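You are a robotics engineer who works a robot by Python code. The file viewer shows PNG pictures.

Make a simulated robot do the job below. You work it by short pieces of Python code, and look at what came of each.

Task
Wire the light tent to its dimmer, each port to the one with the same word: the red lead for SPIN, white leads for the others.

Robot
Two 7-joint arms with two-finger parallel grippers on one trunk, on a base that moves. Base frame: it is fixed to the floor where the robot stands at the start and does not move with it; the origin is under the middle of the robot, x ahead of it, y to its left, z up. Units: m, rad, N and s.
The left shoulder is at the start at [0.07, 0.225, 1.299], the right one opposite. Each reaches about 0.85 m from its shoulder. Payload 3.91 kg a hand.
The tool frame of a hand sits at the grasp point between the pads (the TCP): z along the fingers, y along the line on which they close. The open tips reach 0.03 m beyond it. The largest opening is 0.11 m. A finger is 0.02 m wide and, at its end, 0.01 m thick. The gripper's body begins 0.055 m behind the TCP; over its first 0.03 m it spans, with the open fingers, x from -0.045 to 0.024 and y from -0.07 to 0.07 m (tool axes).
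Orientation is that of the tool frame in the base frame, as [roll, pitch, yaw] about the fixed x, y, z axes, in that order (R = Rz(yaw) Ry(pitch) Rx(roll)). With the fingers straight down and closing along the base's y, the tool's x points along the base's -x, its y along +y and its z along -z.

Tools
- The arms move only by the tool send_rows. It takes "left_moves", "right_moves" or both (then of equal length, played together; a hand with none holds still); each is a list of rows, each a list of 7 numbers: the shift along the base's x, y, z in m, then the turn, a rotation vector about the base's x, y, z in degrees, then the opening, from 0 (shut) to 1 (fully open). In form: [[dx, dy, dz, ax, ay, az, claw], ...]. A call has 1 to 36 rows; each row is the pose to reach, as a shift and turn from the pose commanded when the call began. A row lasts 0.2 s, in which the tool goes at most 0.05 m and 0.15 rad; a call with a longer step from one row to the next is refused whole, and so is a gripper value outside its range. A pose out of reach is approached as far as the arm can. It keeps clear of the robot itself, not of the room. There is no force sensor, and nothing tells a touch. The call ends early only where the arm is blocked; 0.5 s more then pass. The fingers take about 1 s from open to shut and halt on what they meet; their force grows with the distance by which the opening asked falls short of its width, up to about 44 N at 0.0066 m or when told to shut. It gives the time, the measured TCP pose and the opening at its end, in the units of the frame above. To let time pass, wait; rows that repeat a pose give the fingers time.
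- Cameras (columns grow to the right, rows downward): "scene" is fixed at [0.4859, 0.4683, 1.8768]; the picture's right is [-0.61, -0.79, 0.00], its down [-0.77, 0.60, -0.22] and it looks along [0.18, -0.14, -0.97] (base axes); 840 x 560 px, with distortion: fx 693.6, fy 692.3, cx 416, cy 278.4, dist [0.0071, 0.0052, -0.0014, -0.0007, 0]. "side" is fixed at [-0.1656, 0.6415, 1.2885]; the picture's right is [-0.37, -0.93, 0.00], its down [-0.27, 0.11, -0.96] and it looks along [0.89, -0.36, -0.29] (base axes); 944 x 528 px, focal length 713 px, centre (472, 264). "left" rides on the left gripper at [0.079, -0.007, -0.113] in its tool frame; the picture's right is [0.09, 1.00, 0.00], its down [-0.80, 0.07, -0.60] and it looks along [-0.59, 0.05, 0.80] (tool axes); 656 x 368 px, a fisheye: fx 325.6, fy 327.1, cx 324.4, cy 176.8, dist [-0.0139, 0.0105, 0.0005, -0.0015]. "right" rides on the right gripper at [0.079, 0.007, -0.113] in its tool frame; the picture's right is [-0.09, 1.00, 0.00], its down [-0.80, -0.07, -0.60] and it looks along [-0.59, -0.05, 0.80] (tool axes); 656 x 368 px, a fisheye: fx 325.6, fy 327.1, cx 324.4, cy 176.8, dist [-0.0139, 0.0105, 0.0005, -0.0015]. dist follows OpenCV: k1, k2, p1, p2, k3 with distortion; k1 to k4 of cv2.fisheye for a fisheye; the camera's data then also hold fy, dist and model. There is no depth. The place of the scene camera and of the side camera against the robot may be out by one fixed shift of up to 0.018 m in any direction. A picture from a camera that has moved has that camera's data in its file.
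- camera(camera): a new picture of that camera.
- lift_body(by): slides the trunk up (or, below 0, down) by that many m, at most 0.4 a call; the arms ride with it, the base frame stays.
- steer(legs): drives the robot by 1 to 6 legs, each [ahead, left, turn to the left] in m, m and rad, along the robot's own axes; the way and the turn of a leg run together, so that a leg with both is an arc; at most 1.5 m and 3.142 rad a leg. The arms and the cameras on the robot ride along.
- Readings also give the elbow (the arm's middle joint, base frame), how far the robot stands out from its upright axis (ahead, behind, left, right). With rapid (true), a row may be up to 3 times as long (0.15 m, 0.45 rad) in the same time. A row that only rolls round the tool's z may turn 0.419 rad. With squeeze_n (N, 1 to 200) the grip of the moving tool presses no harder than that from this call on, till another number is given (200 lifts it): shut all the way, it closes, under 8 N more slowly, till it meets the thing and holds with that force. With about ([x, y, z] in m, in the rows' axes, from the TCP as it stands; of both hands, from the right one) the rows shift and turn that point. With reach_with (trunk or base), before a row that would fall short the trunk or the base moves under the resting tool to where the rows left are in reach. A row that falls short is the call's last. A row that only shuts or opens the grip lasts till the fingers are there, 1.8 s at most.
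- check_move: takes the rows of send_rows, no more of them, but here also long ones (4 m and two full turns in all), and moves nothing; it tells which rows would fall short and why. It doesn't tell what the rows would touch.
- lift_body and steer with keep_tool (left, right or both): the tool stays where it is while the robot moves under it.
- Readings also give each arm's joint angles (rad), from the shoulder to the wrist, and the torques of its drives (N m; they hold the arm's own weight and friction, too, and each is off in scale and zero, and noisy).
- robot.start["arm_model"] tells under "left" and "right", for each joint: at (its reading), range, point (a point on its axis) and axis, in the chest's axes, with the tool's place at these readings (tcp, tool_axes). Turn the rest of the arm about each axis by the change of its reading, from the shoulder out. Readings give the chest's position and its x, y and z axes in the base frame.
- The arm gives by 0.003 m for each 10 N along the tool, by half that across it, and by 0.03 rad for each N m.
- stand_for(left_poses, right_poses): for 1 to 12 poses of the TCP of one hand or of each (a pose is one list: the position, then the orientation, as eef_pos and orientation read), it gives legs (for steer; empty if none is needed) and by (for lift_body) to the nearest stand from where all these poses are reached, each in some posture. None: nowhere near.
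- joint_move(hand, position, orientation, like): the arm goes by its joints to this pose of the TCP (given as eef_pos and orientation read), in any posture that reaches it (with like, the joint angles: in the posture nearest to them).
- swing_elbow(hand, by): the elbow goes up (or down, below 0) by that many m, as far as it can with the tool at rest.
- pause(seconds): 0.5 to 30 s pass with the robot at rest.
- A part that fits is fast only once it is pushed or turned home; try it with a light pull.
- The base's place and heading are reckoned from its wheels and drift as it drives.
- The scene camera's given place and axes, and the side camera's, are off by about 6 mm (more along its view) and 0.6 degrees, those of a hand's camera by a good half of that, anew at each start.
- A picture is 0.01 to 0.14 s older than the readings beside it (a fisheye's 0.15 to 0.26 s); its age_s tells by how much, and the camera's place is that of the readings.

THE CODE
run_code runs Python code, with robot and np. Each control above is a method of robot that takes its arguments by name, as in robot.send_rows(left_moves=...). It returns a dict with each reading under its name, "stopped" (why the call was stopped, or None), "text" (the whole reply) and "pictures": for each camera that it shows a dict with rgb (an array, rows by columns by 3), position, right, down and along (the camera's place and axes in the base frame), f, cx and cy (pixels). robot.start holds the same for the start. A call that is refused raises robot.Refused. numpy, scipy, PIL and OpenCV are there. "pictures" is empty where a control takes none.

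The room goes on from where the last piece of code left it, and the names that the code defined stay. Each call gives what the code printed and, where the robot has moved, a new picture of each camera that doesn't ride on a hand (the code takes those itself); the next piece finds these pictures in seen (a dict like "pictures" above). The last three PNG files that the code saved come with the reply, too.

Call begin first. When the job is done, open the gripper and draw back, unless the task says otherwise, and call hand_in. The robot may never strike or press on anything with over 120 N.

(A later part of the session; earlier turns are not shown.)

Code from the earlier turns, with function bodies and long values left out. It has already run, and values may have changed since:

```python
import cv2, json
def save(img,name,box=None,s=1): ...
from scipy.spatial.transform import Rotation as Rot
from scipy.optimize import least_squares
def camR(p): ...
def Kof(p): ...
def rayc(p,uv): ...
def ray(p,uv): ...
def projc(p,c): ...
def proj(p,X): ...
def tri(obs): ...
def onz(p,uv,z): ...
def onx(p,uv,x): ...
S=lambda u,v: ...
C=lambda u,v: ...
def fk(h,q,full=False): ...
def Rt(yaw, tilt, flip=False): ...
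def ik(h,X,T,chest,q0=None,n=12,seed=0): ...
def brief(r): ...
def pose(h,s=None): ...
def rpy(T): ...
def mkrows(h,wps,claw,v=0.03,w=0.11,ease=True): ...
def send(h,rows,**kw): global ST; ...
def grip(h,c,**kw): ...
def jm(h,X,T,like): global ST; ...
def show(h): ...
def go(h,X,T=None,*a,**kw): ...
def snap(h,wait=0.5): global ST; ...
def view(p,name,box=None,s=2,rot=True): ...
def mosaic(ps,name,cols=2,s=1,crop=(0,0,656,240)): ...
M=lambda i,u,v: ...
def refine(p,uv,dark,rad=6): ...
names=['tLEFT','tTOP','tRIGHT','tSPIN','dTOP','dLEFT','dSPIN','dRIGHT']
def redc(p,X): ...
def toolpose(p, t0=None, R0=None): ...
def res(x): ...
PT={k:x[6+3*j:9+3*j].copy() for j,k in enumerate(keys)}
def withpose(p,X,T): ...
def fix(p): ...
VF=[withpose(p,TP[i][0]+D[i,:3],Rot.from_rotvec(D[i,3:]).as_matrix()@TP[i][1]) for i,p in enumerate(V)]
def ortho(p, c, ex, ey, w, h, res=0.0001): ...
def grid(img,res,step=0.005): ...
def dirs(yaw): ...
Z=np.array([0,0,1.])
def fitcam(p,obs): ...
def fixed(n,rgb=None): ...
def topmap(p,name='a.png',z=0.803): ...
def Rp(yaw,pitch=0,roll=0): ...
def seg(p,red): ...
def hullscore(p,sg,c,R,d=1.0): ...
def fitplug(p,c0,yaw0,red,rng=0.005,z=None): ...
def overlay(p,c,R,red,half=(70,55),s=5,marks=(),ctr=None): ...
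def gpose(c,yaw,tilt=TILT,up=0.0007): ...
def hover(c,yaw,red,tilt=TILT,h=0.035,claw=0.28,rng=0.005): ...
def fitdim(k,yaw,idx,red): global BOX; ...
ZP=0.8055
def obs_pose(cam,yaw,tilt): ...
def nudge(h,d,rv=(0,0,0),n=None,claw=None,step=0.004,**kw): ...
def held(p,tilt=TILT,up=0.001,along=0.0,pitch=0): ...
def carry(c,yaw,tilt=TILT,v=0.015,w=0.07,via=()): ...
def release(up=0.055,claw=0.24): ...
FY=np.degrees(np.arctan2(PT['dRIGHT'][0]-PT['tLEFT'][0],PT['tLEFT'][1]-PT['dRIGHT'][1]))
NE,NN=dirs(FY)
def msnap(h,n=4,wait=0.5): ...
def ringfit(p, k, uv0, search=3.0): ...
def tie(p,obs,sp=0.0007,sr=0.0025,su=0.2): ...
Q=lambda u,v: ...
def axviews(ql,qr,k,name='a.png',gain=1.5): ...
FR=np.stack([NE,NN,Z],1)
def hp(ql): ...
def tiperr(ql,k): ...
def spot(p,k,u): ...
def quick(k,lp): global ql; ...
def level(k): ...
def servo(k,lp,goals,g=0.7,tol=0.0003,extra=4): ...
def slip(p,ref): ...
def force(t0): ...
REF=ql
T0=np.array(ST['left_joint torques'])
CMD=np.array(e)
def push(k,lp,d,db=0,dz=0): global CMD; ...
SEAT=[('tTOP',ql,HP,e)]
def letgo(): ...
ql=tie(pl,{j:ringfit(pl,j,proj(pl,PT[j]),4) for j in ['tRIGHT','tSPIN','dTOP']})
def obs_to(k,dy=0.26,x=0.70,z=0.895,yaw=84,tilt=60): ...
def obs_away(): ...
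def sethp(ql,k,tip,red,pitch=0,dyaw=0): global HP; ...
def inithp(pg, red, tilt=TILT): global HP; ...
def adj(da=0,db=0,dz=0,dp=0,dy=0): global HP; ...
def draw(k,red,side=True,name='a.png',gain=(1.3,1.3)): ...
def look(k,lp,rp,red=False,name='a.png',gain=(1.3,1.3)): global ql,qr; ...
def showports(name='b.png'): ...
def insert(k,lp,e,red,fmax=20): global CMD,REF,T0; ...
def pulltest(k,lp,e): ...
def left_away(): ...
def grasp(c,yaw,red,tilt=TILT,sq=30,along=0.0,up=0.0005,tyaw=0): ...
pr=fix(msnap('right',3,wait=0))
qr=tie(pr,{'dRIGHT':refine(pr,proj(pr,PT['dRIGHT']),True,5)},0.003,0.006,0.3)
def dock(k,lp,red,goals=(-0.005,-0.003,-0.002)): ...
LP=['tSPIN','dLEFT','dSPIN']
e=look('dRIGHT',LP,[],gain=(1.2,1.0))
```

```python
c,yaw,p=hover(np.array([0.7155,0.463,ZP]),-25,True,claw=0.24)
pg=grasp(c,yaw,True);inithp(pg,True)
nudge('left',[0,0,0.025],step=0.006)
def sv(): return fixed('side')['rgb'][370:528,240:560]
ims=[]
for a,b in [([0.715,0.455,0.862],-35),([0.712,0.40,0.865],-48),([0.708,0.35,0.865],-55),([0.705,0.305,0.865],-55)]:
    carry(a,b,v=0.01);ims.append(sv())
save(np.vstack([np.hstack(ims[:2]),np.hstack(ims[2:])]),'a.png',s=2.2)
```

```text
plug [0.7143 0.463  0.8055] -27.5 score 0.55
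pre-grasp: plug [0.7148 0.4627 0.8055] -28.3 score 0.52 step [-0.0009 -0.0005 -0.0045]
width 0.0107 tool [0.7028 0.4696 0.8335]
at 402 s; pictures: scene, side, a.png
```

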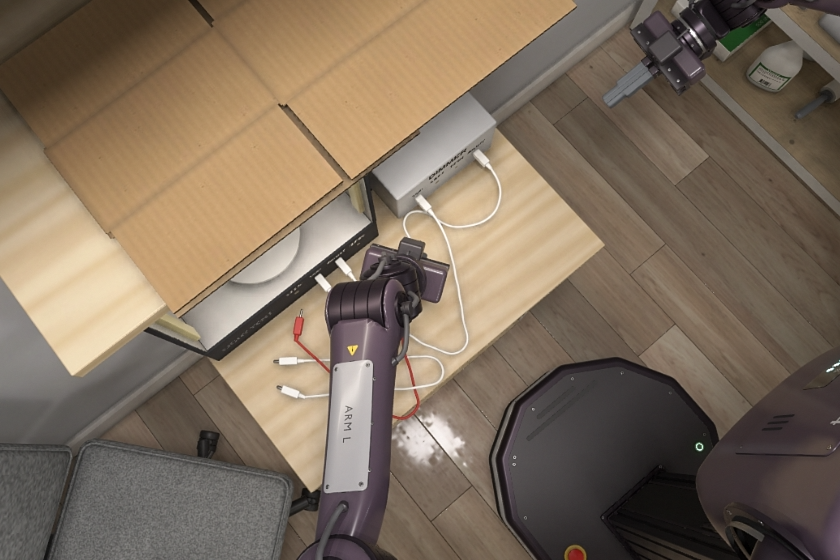

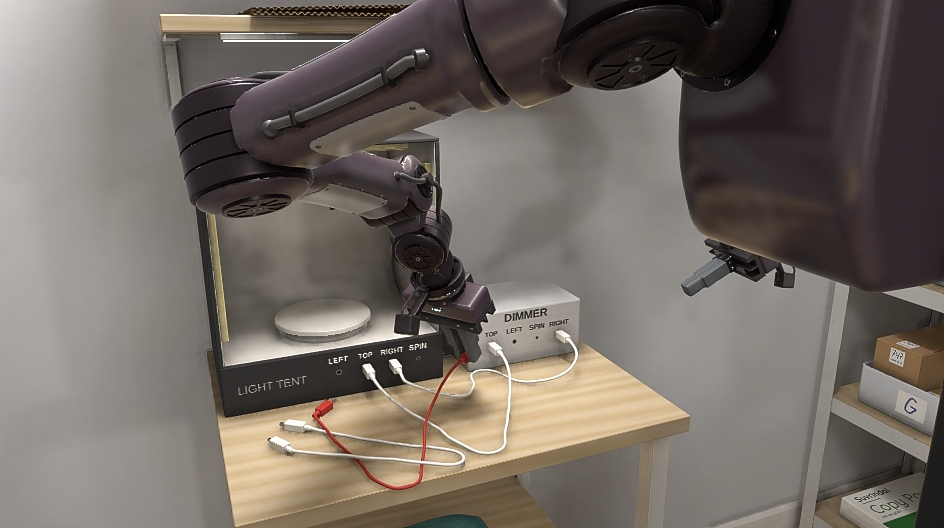

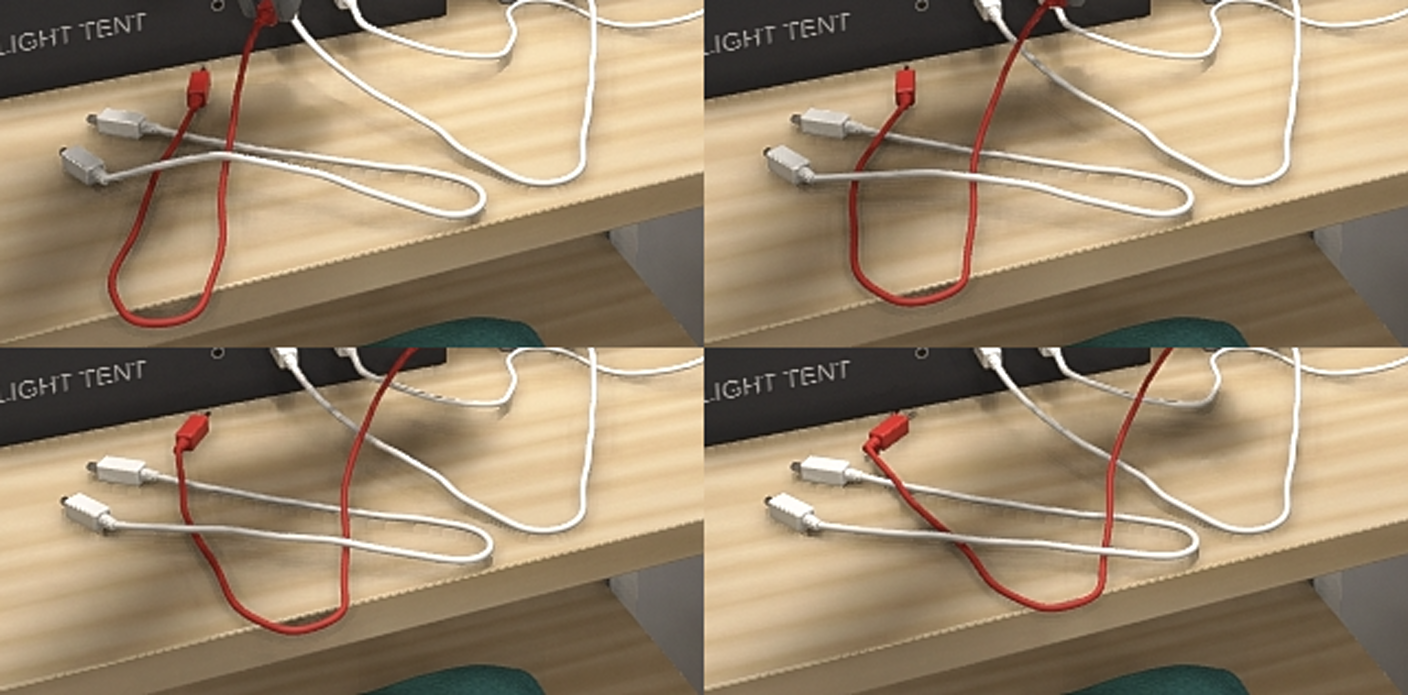

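```python
ims=[]
for a,b in [([0.718,0.305,0.895],-48),([0.72,0.295,0.92],-45),([0.722,0.275,0.935],-42),([0.724,0.25,0.94],-38)]:
    carry(a,b,v=0.008);ims.append(sv())
save(np.vstack([np.hstack(ims[:2]),np.hstack(ims[2:])]),'a.png',s=2.2)
```

```text
at 407 s; pictures: scene, side, a.png
```

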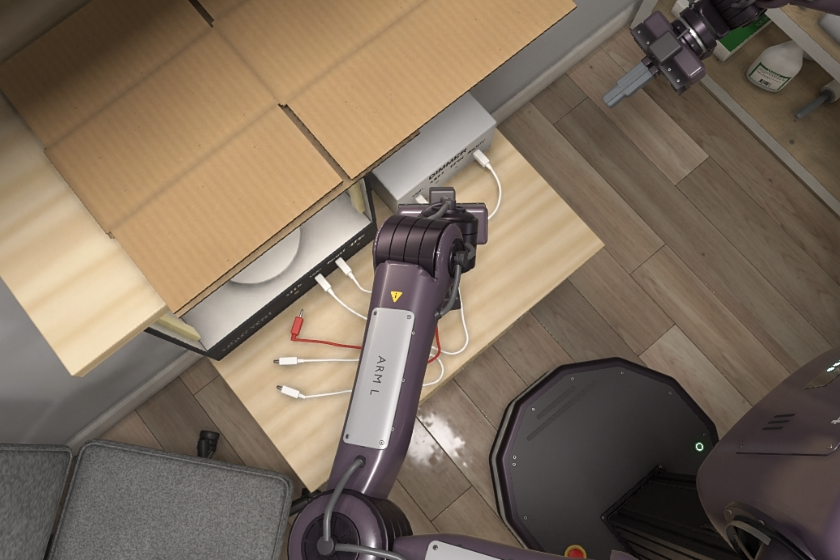

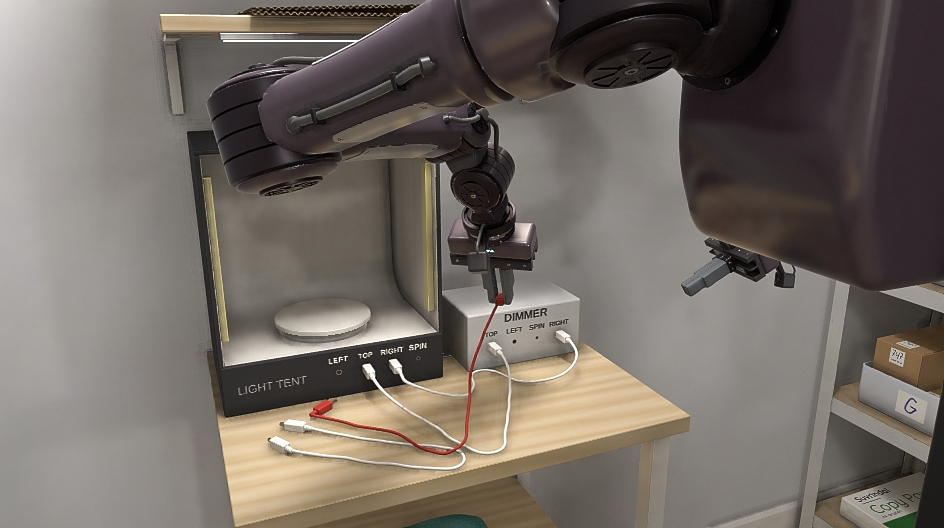

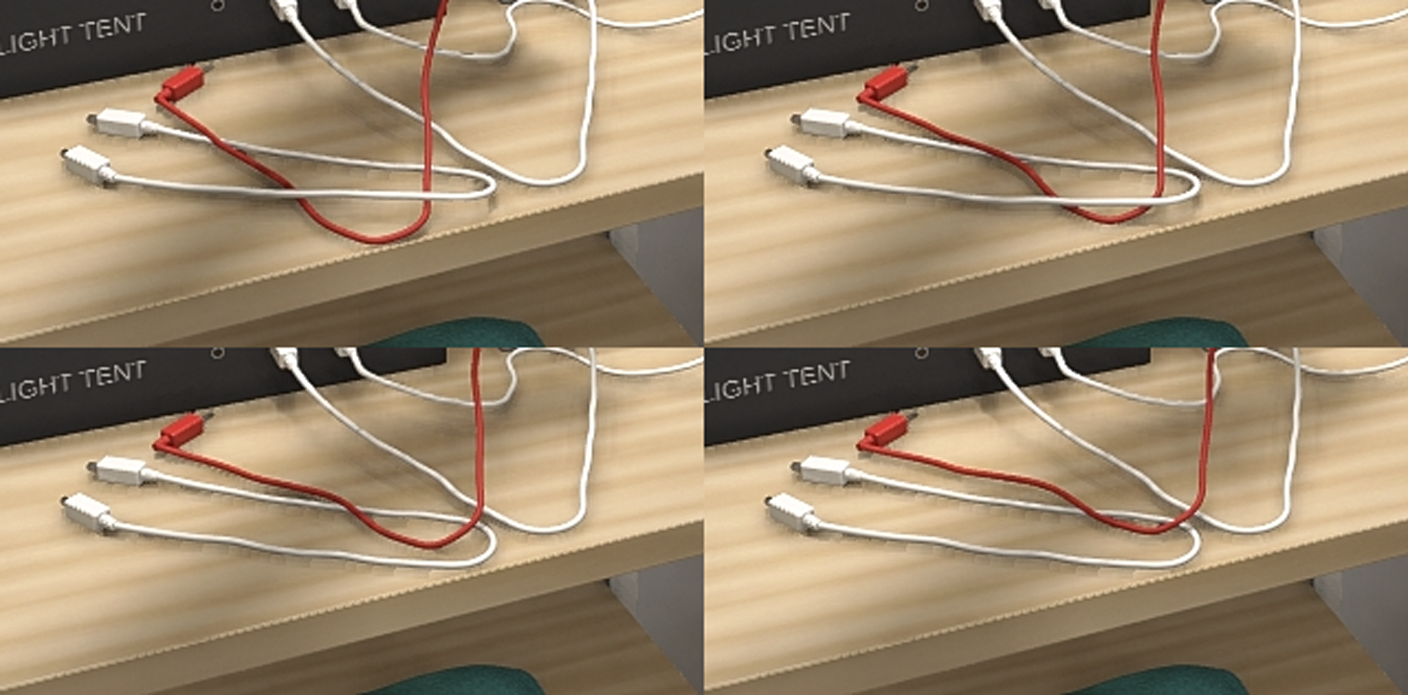

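```python
carry([0.73,0.18,0.885],-15,v=0.01)
carry(PT['dSPIN']-NE*0.043,FY,via=[([0.735,0.158,0.86],-3)],v=0.008);show('left')
obs_to('dSPIN',z=0.935,tilt=52,x=0.69,yaw=80)
e=look('dSPIN',['tSPIN','dSPIN'],['dSPIN'],red=True,gain=(1.2,1.0));showports()
```

```text
left [0.7315 0.1574 0.8665] [-179.85   28.07 -178.99] w 0.0107 q [ 0.96  0.19 -1.39  1.21 -0.88 -0.91  2.14] elbow [0.4805, 0.4362, 1.1506]
left tie [ 0.2 -1.1 -0.2  1.5  0.1 -2.4] res px [-0.03  0.06 -0.04 -0.05]
right tie [-1.7  0.7  0.1  0.3  0.6  1. ] res px [0.02 0.  ]
tip (ahead,left,up) mm [-13.21  -0.39  -0.12] yaw,pitch [-0.2  0. ]
at 415 s; pictures: scene, side, a.png, b.png
```

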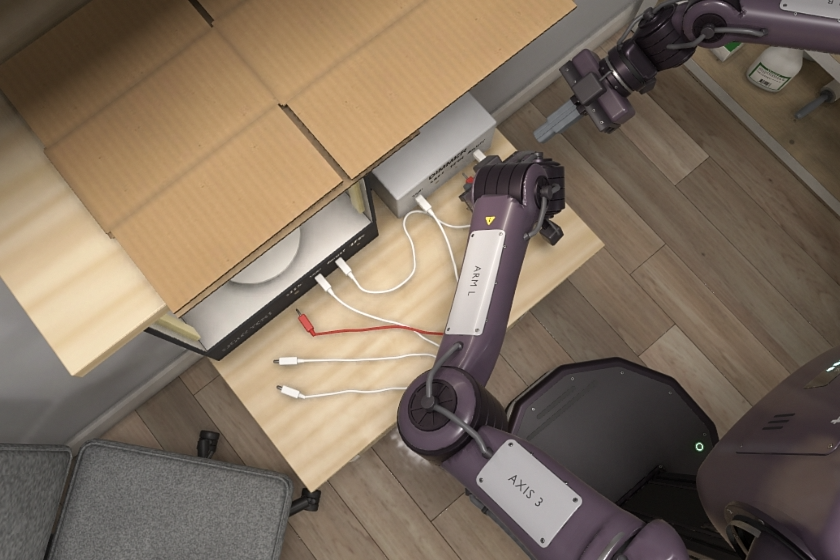

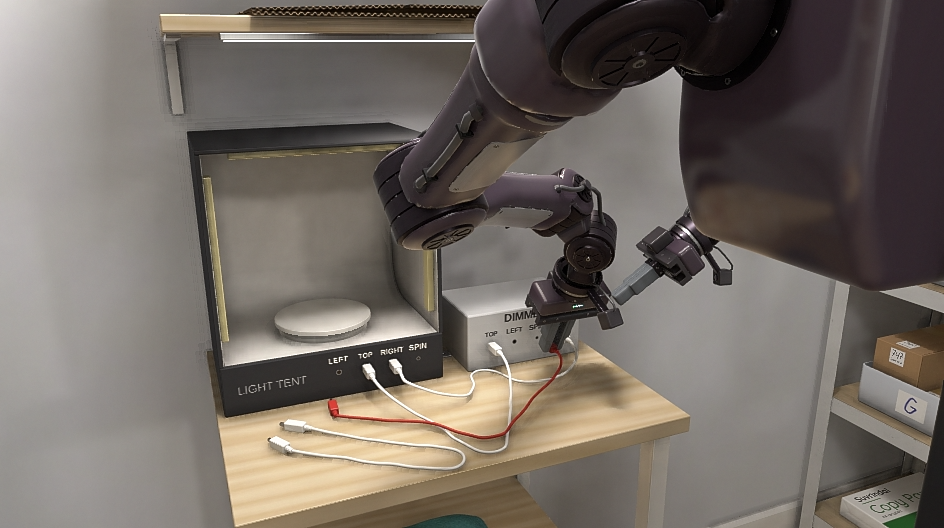

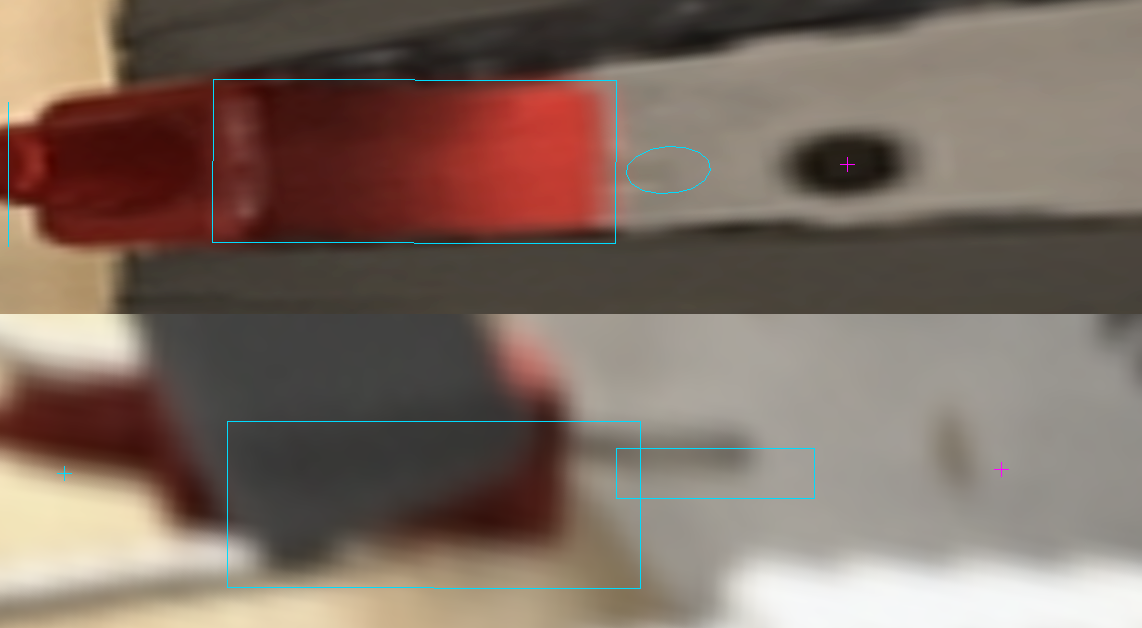

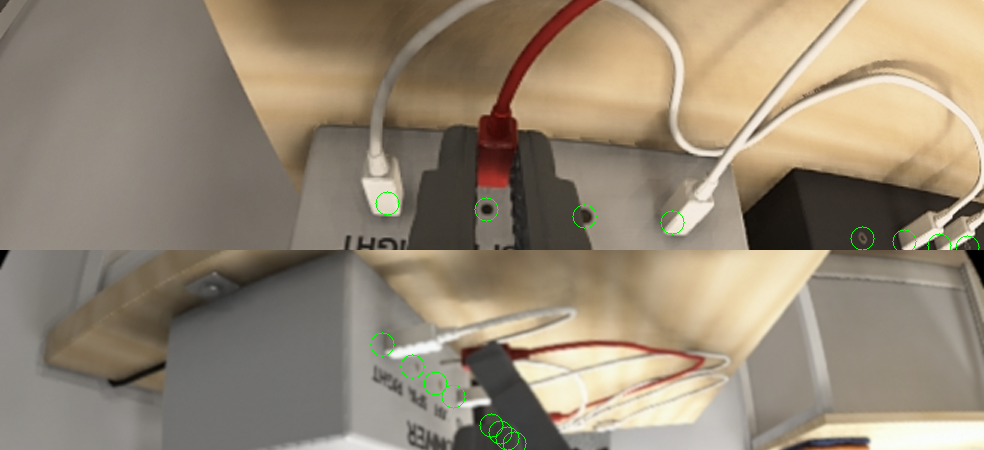

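```python
RES=0.00025;O=PT['tLEFT']+NN*0.17+Z*0.06   # texture origin, top left; columns run to the right (-NN), rows down
TW,TH=2360,420
uu,vv=np.meshgrid(np.arange(TW),np.arange(TH));PW=O-uu[...,None]*RES*NN-vv[...,None]*RES*Z
OPEN=np.zeros((368,656),np.uint8);OPEN[6:-1,10:-10]=1
cv2.fillPoly(OPEN,[np.array([(0,368),(80,245),(95,195),(120,190),(160,130),(195,100),(222,100),(222,160),(205,205),(430,218),(430,120),(455,118),(495,155),(535,220),(560,225),(600,290),(656,368)])],0)
HELD=np.zeros((368,656),np.uint8);HELD[6:205,10:-10]=1;cv2.fillPoly(HELD,[np.array([(262,220),(276,135),(288,104),(372,104),(390,140),(408,220)])],0)
def rect(p,mask):
    uv=proj(p,PW.reshape(-1,3)).reshape(TH,TW,2).astype(np.float32)
    g=cv2.remap(p['rgb'].astype(np.float32).mean(2),uv[...,0],uv[...,1],cv2.INTER_CUBIC);m=cv2.remap(mask,uv[...,0],uv[...,1],cv2.INTER_NEAREST)
    d=PW-p['position'];r=np.linalg.norm(d,axis=2);q=(d@NE)/r**3
    return g,m,q
acc=np.zeros((TH,TW));ws=np.zeros((TH,TW))
for i,p in enumerate(VF):
    if i in(9,10,12): continue
    g,m,q=rect(p,OPEN);mf=m.astype(np.float32)
    loc=cv2.GaussianBlur(g*mf,(0,0),40)/np.maximum(cv2.GaussianBlur(mf,(0,0),40),1e-3)
    w=cv2.GaussianBlur(cv2.erode(m,np.ones((15,15))).astype(np.float32),(0,0),3)*m*(q/20)**4;acc+=w*g/np.maximum(loc,5);ws+=w
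TEX=(acc/np.maximum(ws,1e-9)).astype(np.float32)
PATCH=[]
def tx(k): return int(round(-(PT[k]-O)@NN/RES))
g=cv2.GaussianBlur(TEX,(0,0),2);gx=cv2.Sobel(g,cv2.CV_32F,1,0)**2
for row,us in [(240-76,[tx(k)+d for k in names for d in(-36,0,36)]),(240,range(150,520,50)),(240-152,range(1760,1990,50))]:
    for u in us: PATCH.append((u,row))
im=cv2.cvtColor(np.clip(TEX*110,0,255).astype(np.uint8),cv2.COLOR_GRAY2RGB)
for u,v in PATCH: cv2.rectangle(im,(u-24,v-26),(u+24,v+26),(0,255,0),1)
save(np.vstack([im[:,:1400],np.pad(im[:,1400:],((0,0),(0,440),(0,0)))]),'a.png')
```

```text
at 415 s; pictures: a.png
```

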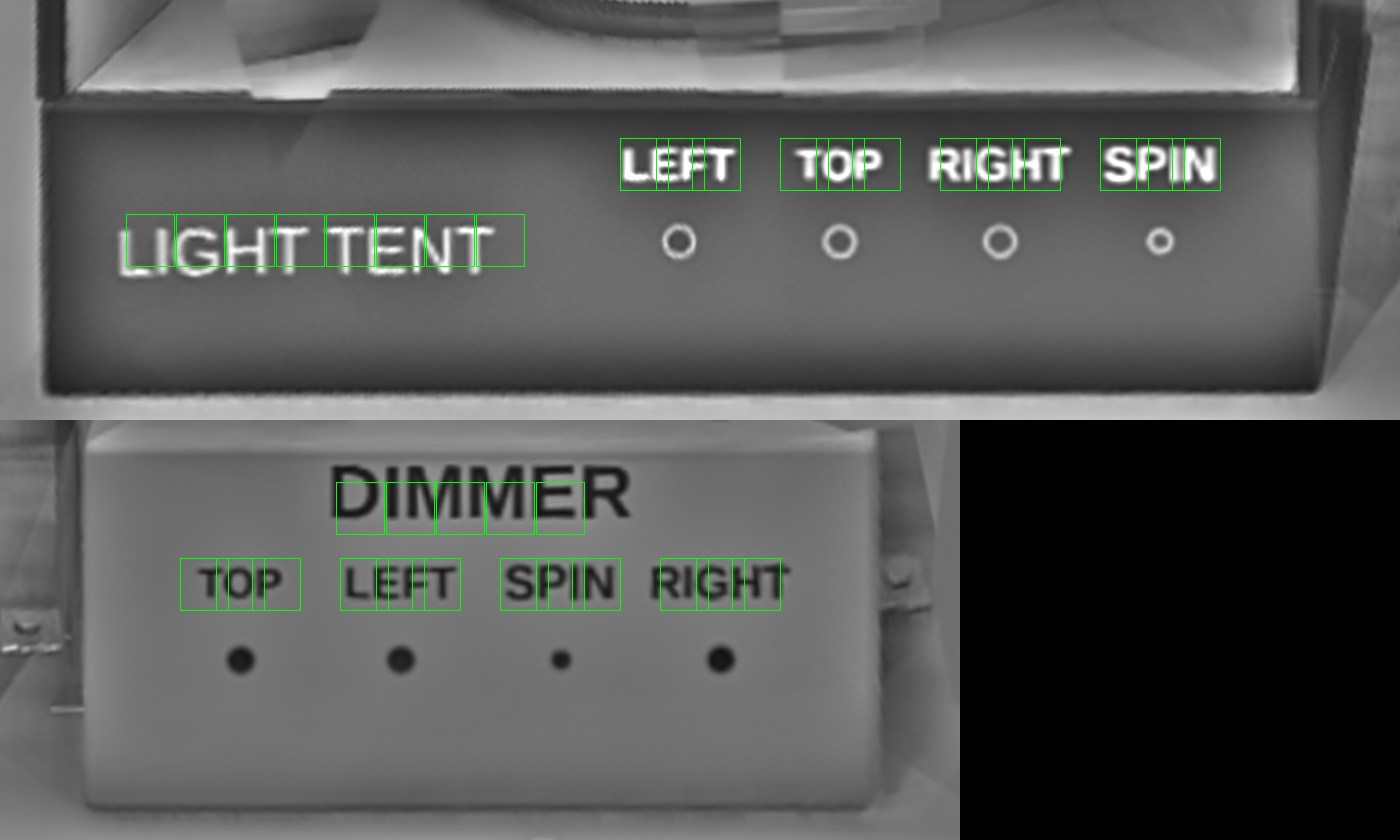

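```python
PATCH=[(tx(k)+d,164,30,26) for k in names for d in(-36,0,36)]+[(u,251,34,32) for u in range(145,490,48)]+[(u,72,34,34) for u in range(1755,2020,50)]
FREE={'tLEFT','tSPIN','dLEFT','dSPIN'}
def ttie(p,mask,free=None,sp=0.0008,sr=0.003,S=16,blur=1.0,verbose=False,thr=0.8):
    free=FREE if free is None else free
    g0=p['rgb'].astype(np.float32).mean(2);q=p;x=np.zeros(6)
    def mk(x): return withpose(p,p['Xf']+x[:3],Rot.from_rotvec(x[3:]).as_matrix()@p['Tf'])
    W=lambda u,v:O-np.asarray(u)[...,None]*RES*NN-np.asarray(v)[...,None]*RES*Z
    for it,s in enumerate((S,6)):
        P=[];U=[];SG=[]
        for (u,v,hw,hh) in PATCH+[(tx(k),240,24,24) for k in free]:
            cs=proj(q,W(np.array([u-hw,u+hw,u-hw,u+hw,u]),np.array([v-hh,v-hh,v+hh,v+hh,v])))
            ci=np.round(cs).astype(int)
            if (ci<0).any() or (ci[:,0]>655).any() or (ci[:,1]>367).any() or not mask[ci[:,1],ci[:,0]].all(): continue
            ppx=2*hw/np.linalg.norm(cs[1]-cs[0]);ppy=2*hh/np.linalg.norm(cs[2]-cs[0])
            if ppx>14: continue
            a,b=np.meshgrid(np.arange(u-hw-s,u+hw+s+1),np.arange(v-hh-s,v+hh+s+1));uv=proj(q,W(a,b).reshape(-1,3)).reshape(*a.shape,2).astype(np.float32)
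            r=cv2.remap(g0,uv[...,0],uv[...,1],cv2.INTER_CUBIC)
            t=cv2.GaussianBlur(TEX[v-hh-20:v+hh+21,u-hw-20:u+hw+21],(0,0),sigmaX=max(0.3,blur*0.55*np.sqrt(max(ppx**2-6/blur**2,0))),sigmaY=max(0.3,blur*0.55*np.sqrt(max(ppy**2-8/blur**2,0))))[20:-20,20:-20]
            m=cv2.matchTemplate(r,t,cv2.TM_CCOEFF_NORMED);j,i=np.unravel_index(m.argmax(),m.shape)
            if m.max()<thr or min(i,j)==0 or max(i,j)==2*s: continue
            di=i-s+0.5*(m[j,i-1]-m[j,i+1])/(m[j,i-1]-2*m[j,i]+m[j,i+1]);dj=j-s+0.5*(m[j-1,i]-m[j+1,i])/(m[j-1,i]-2*m[j,i]+m[j+1,i])
            P.append(W(u,v));U.append(proj(q,W(u+di,v+dj)));SG.append(0.1 if v==240 else 0.18)
        P=np.array(P);U=np.array(U);SG=np.array(SG)[:,None]*blur
        if len(P)<2: raise Exception('too few landmarks')
        f=lambda x:np.r_[x[:3]/sp,x[3:]/sr,((proj(mk(x),P)-U)/SG).ravel()]
        x=least_squares(f,x,x_scale=0.001,loss='soft_l1').x;q=mk(x)
    r=np.linalg.norm(proj(q,P)-U,axis=1);q['res']=(len(P),round(float(np.median(r)),2),round(float(r.max()),2))
    if verbose: print(p['hand'],'ttie',(x*1e3).round(1),q['res'])
    return q
HPnow=HP
for (k,q,h,e),fr in zip(SEAT,[set(names)-{'tTOP'},set(names)-{'tTOP','dTOP'},set(names)-{'tTOP','dTOP','tRIGHT'},FREE]):
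    HP=h;print(k,(tiperr(q,k)[0]*1e3).round(2),(tiperr(ttie(fix(q),HELD,fr,verbose=True),k)[0]*1e3).round(2),(tiperr(ttie(fix(q),HELD,set(),verbose=True),k)[0]*1e3).round(2))
HP=HPnow
RM=np.ones((368,656),np.uint8)
ql=ttie(fix(ql),HELD,verbose=True);qr=ttie(fix(qr),RM,sp=0.002,sr=0.005,S=40,blur=1.7,verbose=True,thr=0.75)
adj(da=-0.9,dz=1.3,dp=-2.6);e=draw('dSPIN',True,gain=(1.3,1.2))
```

```text
left ttie [-2.6  0.8 -0.2 -0.6 -2.2  2.8] (17, 0.11, 0.33)
left ttie [-2.6  0.8 -0.1 -0.8 -0.2  2. ] (14, 0.08, 0.37)
tTOP [ 9.19  0.01 -0.73] [ 8.68  0.18 -0.6 ] [ 8.57  0.16 -0.59]
left ttie [-2.1  0.9 -0.3 -1.2 -2.5  1.9] (25, 0.1, 0.38)
left ttie [-2.2  0.9 -0.1 -1.4  0.1  1.3] (20, 0.07, 0.34)
dTOP [9.47 0.15 0.09] [9.28 0.05 0.28] [9.14 0.08 0.31]
left ttie [-3.   0.7  0.2 -0.8 -1.5  2.4] (18, 0.13, 0.29)
left ttie [-3.1  0.7  0.3 -1.  -0.2  1.7] (15, 0.11, 0.32)
tRIGHT [10.09 -0.1  -0.2 ] [ 9.55 -0.08 -0.04] [ 9.42 -0.1   0.01]
left ttie [-2.3  0.4 -0.9 -2.4 -1.  -0.3] (9, 0.11, 0.23)
left ttie [-2.   0.5 -1.2  0.1  0.3  1.1] (7, 0.04, 0.09)
dRIGHT [ 8.82 -0.28  0.35] [ 8.72 -0.31  0.6 ] [ 8.97 -0.12  0.29]
left ttie [-2.   0.   0.1 -0.7  0.2  3.2] (2, 0.02, 0.02)
right ttie [  0.8   1.7  -0.3  -6.4 -10.2  -5.4] (14, 0.14, 0.47)
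held at [0.0011 0.0003 0.0297]
tip (ahead,left,up) mm [-14.16  -0.6    0.13] yaw,pitch [-0.1 -2.3]
at 415 s; pictures: a.png
```

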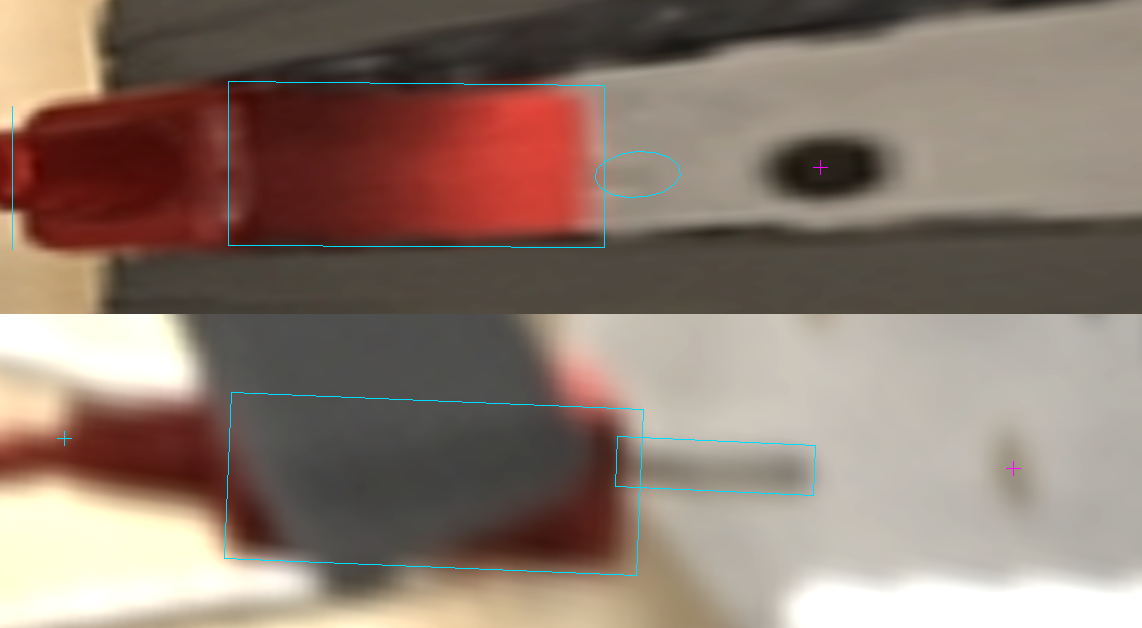

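```python
def quick(k,lp=None):
    global ql
    ql=ttie(fix(snap('left')),HELD,S=24)
    e,a=tiperr(ql,k);print('tip',(e*1e3).round(2),'ang',a.round(1),ql['res'],end=' ')
    if lp!='n': print()
    return e,a
def push(k,lp,d,db=0,dz=0):
    global CMD
    CMD=CMD+[d,db,dz];nudge('left',FR@np.array([d,db,dz]),n=max(2,int(abs(d)/0.001)))
    e,a=quick(k,'n');print('cmd',round(CMD[0]*1e3,1),'N',force(T0),'slip',float(slip(ql,REF)[1]));return e
def look(k,red=False,side=True,gain=(1.3,1.2),name='a.png'):
    global ql,qr
    ql=ttie(fix(msnap('left',2)),HELD,S=24,verbose=True)
    if side: qr=ttie(fix(msnap('right',3,wait=0)),RM,sp=0.002,sr=0.004,S=40,blur=1.7,verbose=True,thr=0.75)
    return draw(k,red,side,name,gain)
e,a=quick('dSPIN');level('dSPIN');e=servo('dSPIN',None,[-0.009,-0.006],extra=0)
e=look('dSPIN',True);view(ql,'b.png',(0,50,656,230),2)
```

```text
tip [-14.2   -0.5    0.19] ang [-0.2 -2.6] (2, 0.01, 0.01) 
tip [-13.36  -0.34   0.02] ang [0.1 0. ] (2, 0.0, 0.01) 
tip [-9.63 -0.57 -0.03] ang [ 0.2 -0.1] (2, 0.01, 0.02) 
tip [-6.93 -0.14 -0.13] ang [0.1 0. ] (3, 0.03, 0.03) 
left ttie [ 0.5 -0.2  0.1 -0.4 -0.2 -1.2] (3, 0.02, 0.02)
right ttie [ 0.6  2.  -0.9 -5.9 -4.2 -3. ] (13, 0.16, 0.6)
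tip (ahead,left,up) mm [-7.   -0.08 -0.23] yaw,pitch [0.1 0. ]
at 420 s; pictures: scene, side, a.png, b.png
```

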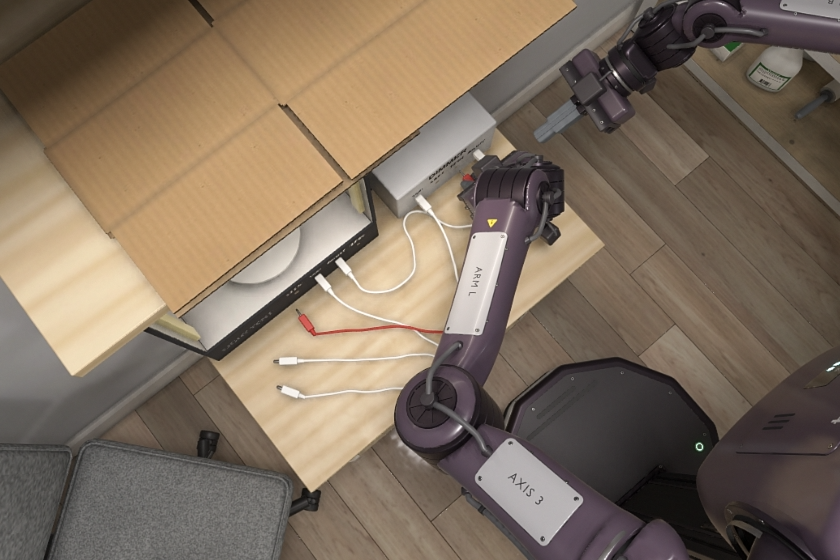

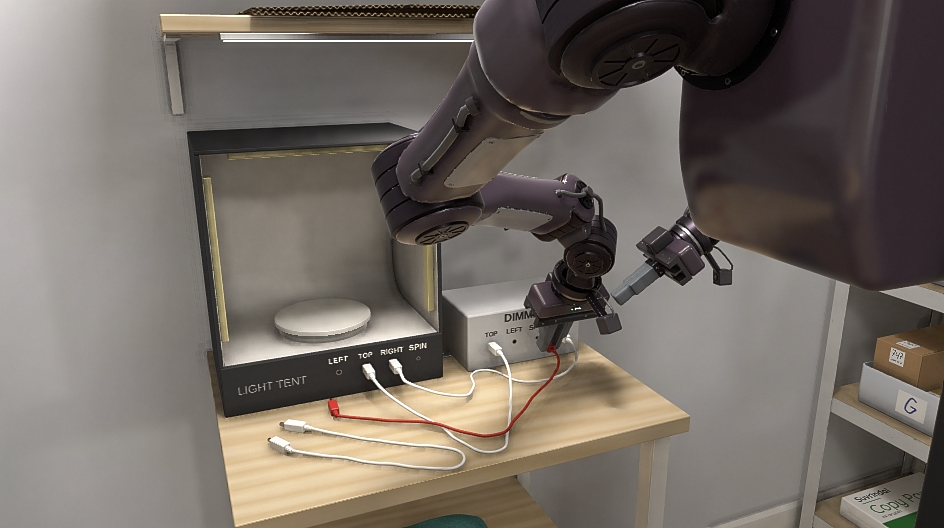

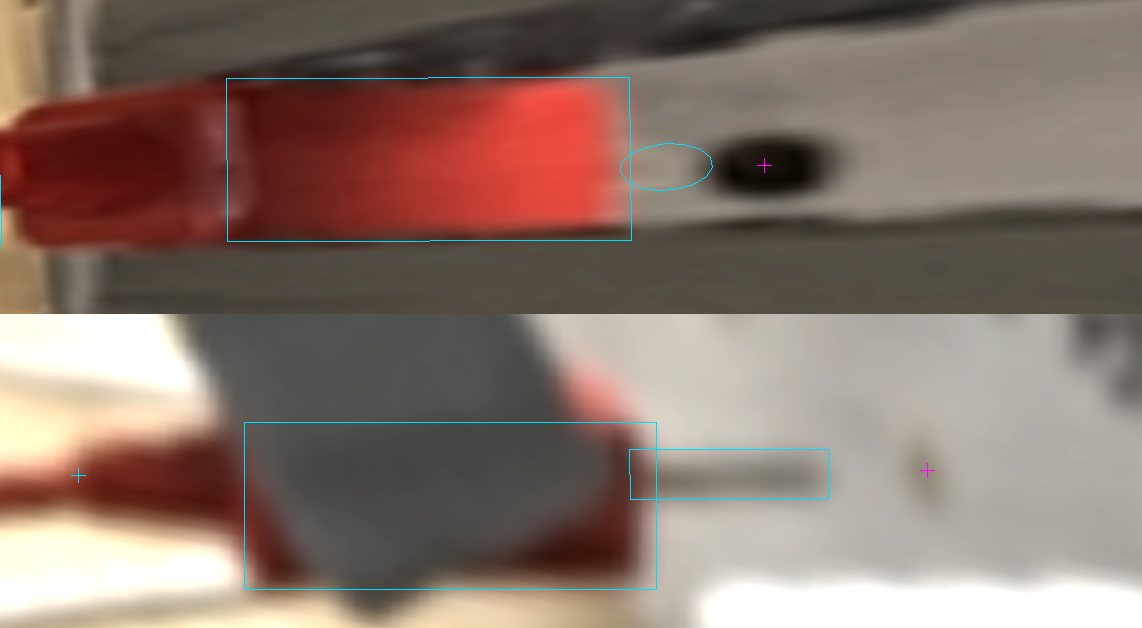

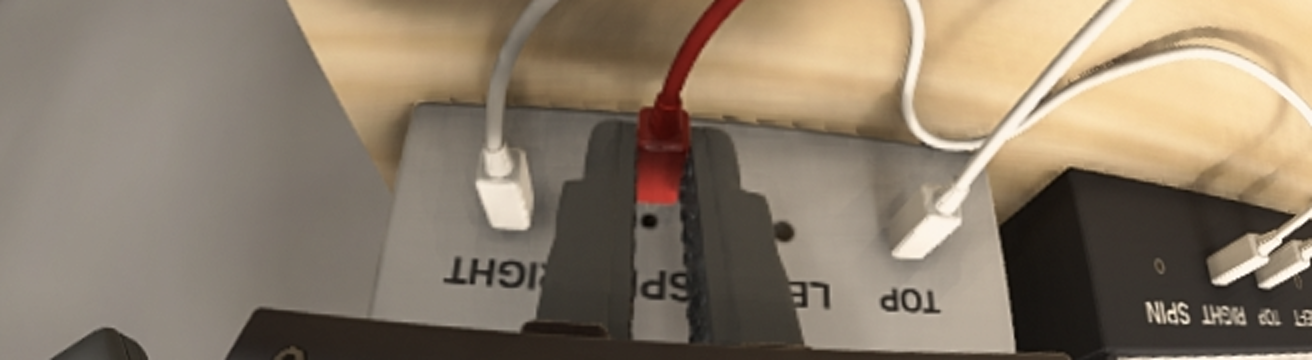

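```python
HELD=np.zeros((368,656),np.uint8);HELD[6:270,10:-10]=1
cv2.fillPoly(HELD,[np.array([(262,220),(276,135),(288,104),(372,104),(390,140),(408,230)]),np.array([(90,280),(125,201),(260,210),(400,222),(540,224),(570,280)])],0)
ok,e=dock('dSPIN',None,True,goals=(-0.0045,-0.003,-0.002))
e=look('dSPIN',True)
```

```text
tip [-7.17 -0.03 -0.21] ang [0.1 0.1] (15, 0.05, 0.19) 
tip [-4.32  0.28  0.8 ] ang [0.1 0.1] (15, 0.06, 0.18) 
tip [-3.03  0.56 -0.77] ang [0.1 0. ] (14, 0.04, 0.26) 
tip [-2.78 -0.69  0.3 ] ang [0.1 0. ] (14, 0.06, 0.18) 
tip [-1.67 -0.32  0.41] ang [0.2 0. ] (14, 0.06, 0.31) 
tip [-2.21 -0.08 -0.67] ang [ 0.1 -0. ] (14, 0.06, 0.24) 
tip [-2.5   0.37  0.36] ang [0.2 0. ] (14, 0.05, 0.3) 
tip [-1.51  0.67  0.42] ang [0.1 0. ] (14, 0.06, 0.18) 
NOT DONE
left ttie [-0.2  0.3  0.1 -0.2 -1.1 -2.5] (14, 0.05, 0.22)
right ttie [ 1.2  2.9 -1.  -5.8 -1.3 -2.3] (13, 0.11, 0.47)
tip (ahead,left,up) mm [-1.53  0.7   0.39] yaw,pitch [0.1 0. ]
at 429 s; pictures: scene, side, a.png
```

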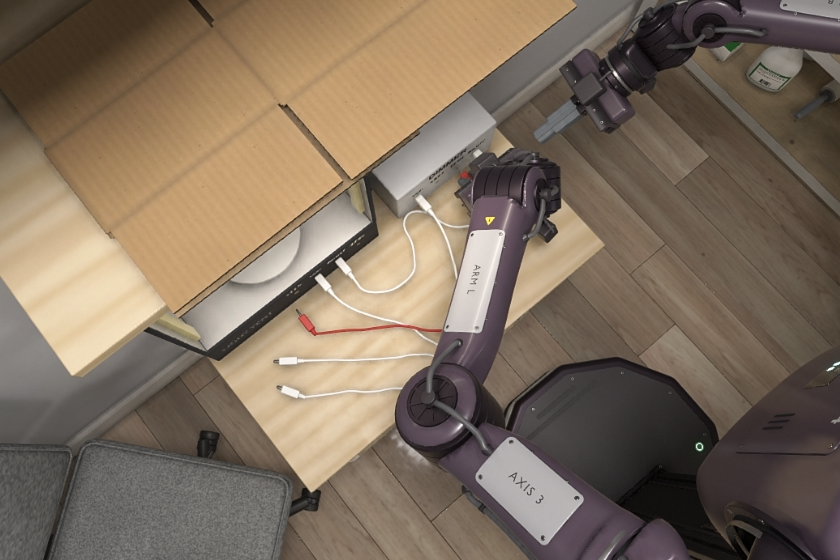

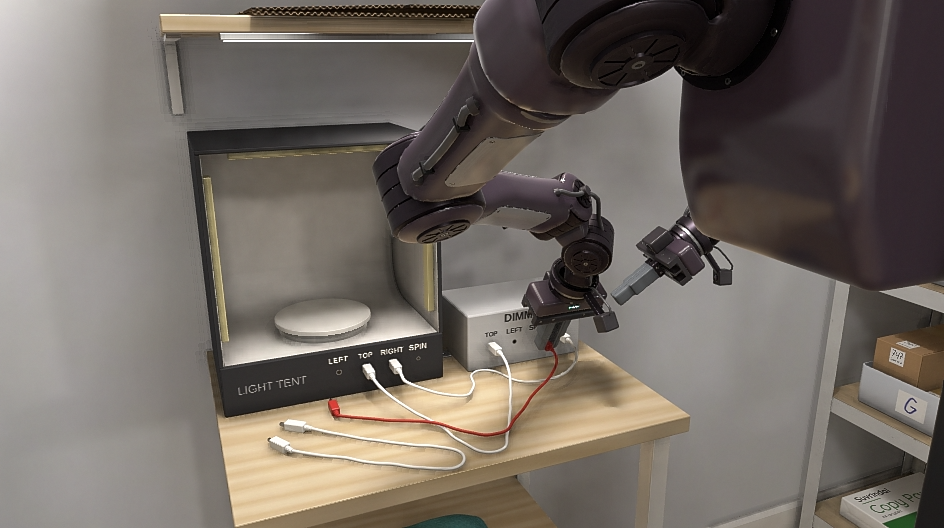

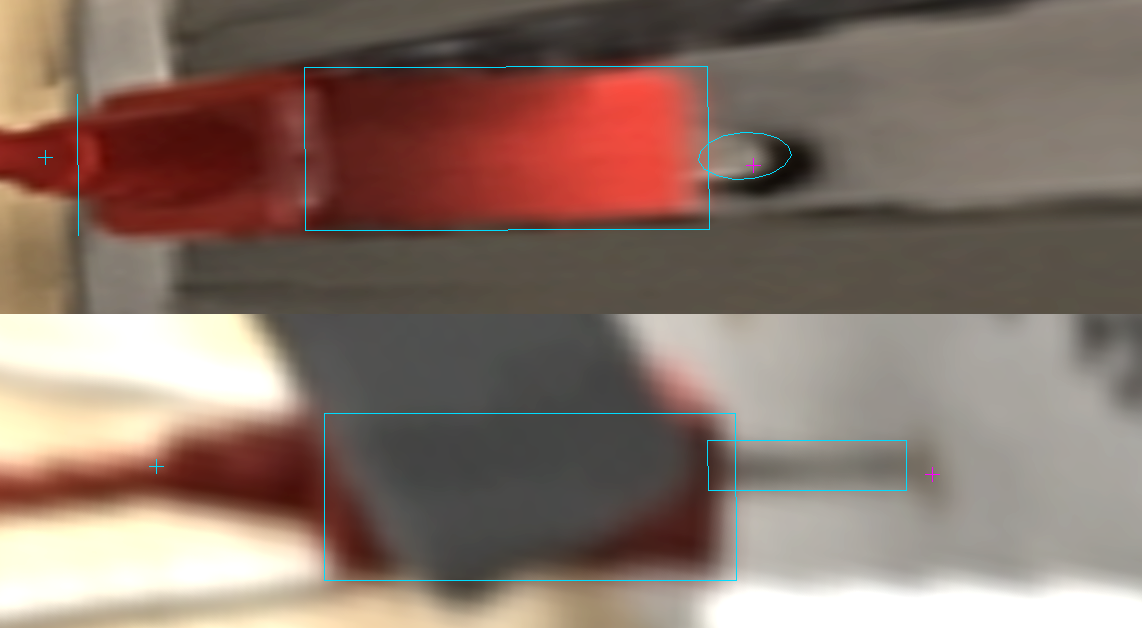

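```python
def dock(k,red,goals=(-0.005,-0.003,-0.002),lev=True):
    if lev: quick(k);level(k)
    e=servo(k,None,list(goals),g=0.7,extra=0) if goals else None
    e=servo(k,None,[-0.0018],g=0.4,tol=0.00038,extra=9);ok=False
    if max(abs(e[1]),abs(e[2]))<0.0006:
        ok,e=insert(k,None,e,red)
        if ok: ok,e=pulltest(k,None,e)
    print('OK' if ok else 'NOT DONE');return ok,e
ok,e=dock('dSPIN',True,goals=(),lev=False)
e=look('dSPIN',True)
```

```text
tip [-1.53  0.72  0.38] ang [0.1 0. ] (14, 0.06, 0.22) 
tip [-1.21  0.31 -0.64] ang [0.1 0. ] (14, 0.06, 0.26) 
tip [-0.75  0.03  0.37] ang [0.2 0. ] (14, 0.06, 0.2) 
tip [-1.93  0.61 -0.56] ang [ 0.1 -0. ] (14, 0.06, 0.23) 
tip [-1.88  0.59 -0.47] ang [0.1 0. ] (14, 0.06, 0.21) 
tip [-2.14 -0.57  0.56] ang [ 0.1 -0. ] (14, 0.06, 0.29) 
tip [-2.37  0.17  0.11] ang [0.1 0. ] (14, 0.07, 0.21) 
tip [ 0.26 -0.82  0.04] ang [0.2 0.1] (14, 0.08, 0.21) cmd -0.4 N [ 0.2  0.1 -0.2] slip 0.0
tip [ 1.5  -0.27 -0.13] ang [ 0.2 -0. ] (13, 0.06, 0.32) cmd 1.6 N [ 0.2 -0.2  0. ] slip 0.0
tip [ 2.9  -0.07  0.33] ang [0.2 0. ] (13, 0.06, 0.3) cmd 3.6 N [ 1.4 -1.4 -1.1] slip 0.0
tip [ 4.25 -0.1   0.29] ang [0.2 0. ] (13, 0.08, 0.23) cmd 5.6 N [ 3.1 -1.9 -2.4] slip 0.0
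tip [ 6.81 -0.1   0.27] ang [0.2 0.1] (13, 0.07, 0.32) cmd 7.6 N [ 2.5 -1.8 -2.8] slip 0.0
tip [ 7.93 -0.08  0.33] ang [ 0.1 -0. ] (13, 0.06, 0.28) cmd 9.6 N [ 4.8 -1.8 -2.7] slip 0.0
tip [ 8.38 -0.1   0.33] ang [ 0.1 -0.1] (13, 0.08, 0.23) cmd 11.6 N [ 5.9 -2.  -2.5] slip 0.0
tip [ 9.68 -0.11  0.31] ang [ 0.1 -0.2] (13, 0.06, 0.26) cmd 13.6 N [ 8.9 -3.  -2.8] slip 0.0
tip [11.98 -0.1   0.34] ang [ 0.2 -0.1] (13, 0.06, 0.27) cmd 15.6 N [ 6.9 -2.5 -3.2] slip 0.0
tip [13.76 -0.11  0.33] ang [ 0.2 -0.2] (13, 0.04, 0.31) cmd 17.6 N [ 7.5 -2.7 -3.5] slip 0.0
tip [13.79 -0.12  0.29] ang [ 0.1 -0.6] (13, 0.08, 0.29) cmd 19.6 N [ 9.8 -2.8 -0.6] slip 0.0
tip [13.8  -0.14  0.25] ang [-0.  -0.7] (13, 0.08, 0.27) cmd 21.6 N [15.2 -3.3 -2.2] slip 0.0
HOME
tip [13.81 -0.1   0.36] ang [ 0.1 -0. ] (13, 0.07, 0.26) cmd 13.8 N [ 1.6 -1.2 -0.4] slip 0.0
tip [13.72 -0.06  0.4 ] ang [0.2 0.3] (13, 0.08, 0.31) cmd 11.6 N [-2.4 -0.8 -2.5] slip 0.0
held under pull: True
tip [13.81 -0.1   0.33] ang [ 0.1 -0.4] (13, 0.07, 0.33) cmd 17.8 N [ 7.5 -2.5 -0.3] slip 0.0
tip [13.82 -0.09  0.34] ang [ 0.2 -0.2] (13, 0.05, 0.3) cmd 14.8 N [ 2.9 -2.2 -0.6] slip 0.0
OK
left ttie [-0.2 -0.   0.7 -0.  -1.2 -1.8] (13, 0.05, 0.3)
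right ttie [ 0.9  2.7 -0.5 -1.7  0.2  0.6] (10, 0.19, 0.55)
tip (ahead,left,up) mm [13.83 -0.09  0.35] yaw,pitch [ 0.2 -0.1]
at 457 s; pictures: scene, side, a.png
```

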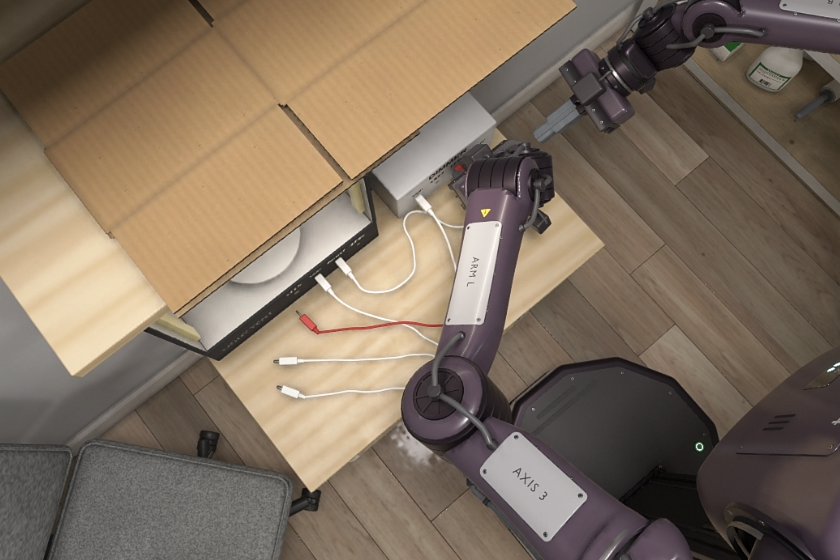

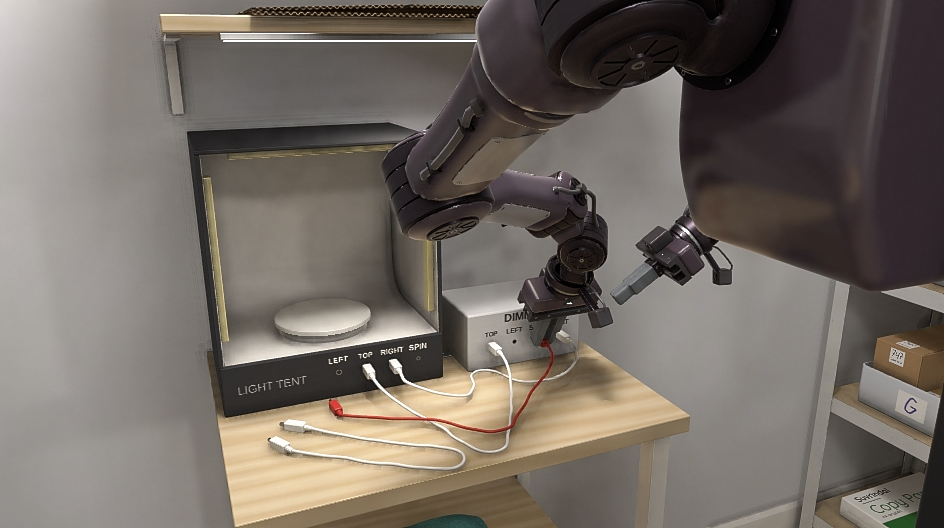

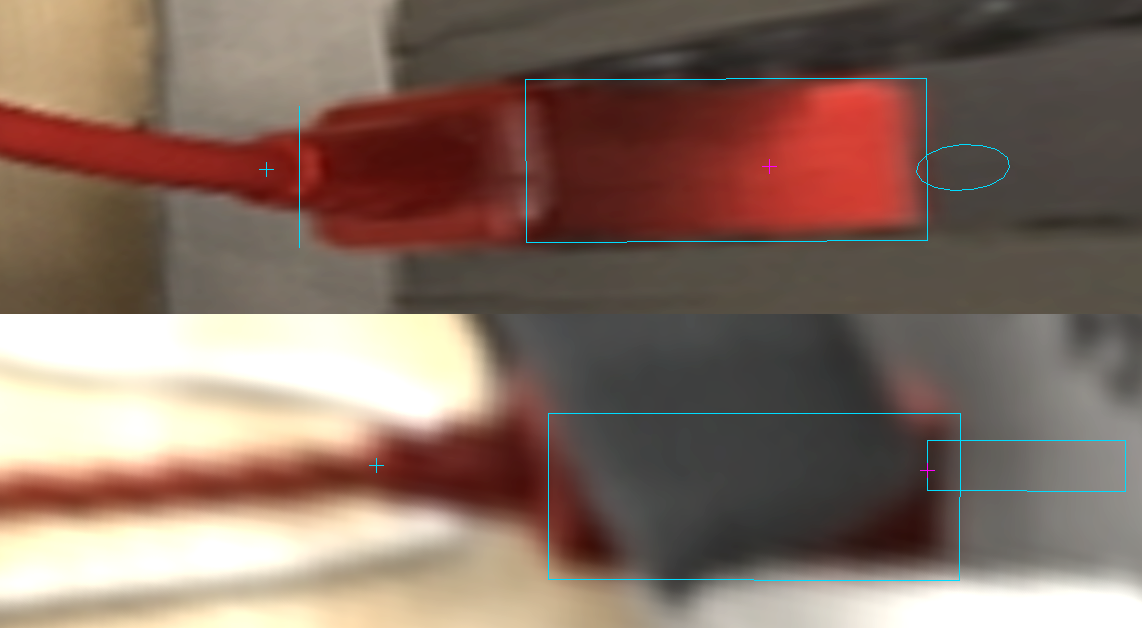

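```python
SEAT.append(('dSPIN',ql,HP,e));FREE.discard('dSPIN')
letgo();obs_away()
go('left',[0.68,0.3,0.95],Rt(0,15));go('left',[0.70,0.49,0.92],Rt(0,12))
p=fix(snap('left'));save(grid(ortho(p,[0.70,0.5,ZP],[0,-1,0],[1,0,0],0.24,0.16,0.00025),0.00025,0.02),'a.png')
```

```text
at 466 s; pictures: scene, side, a.png
```

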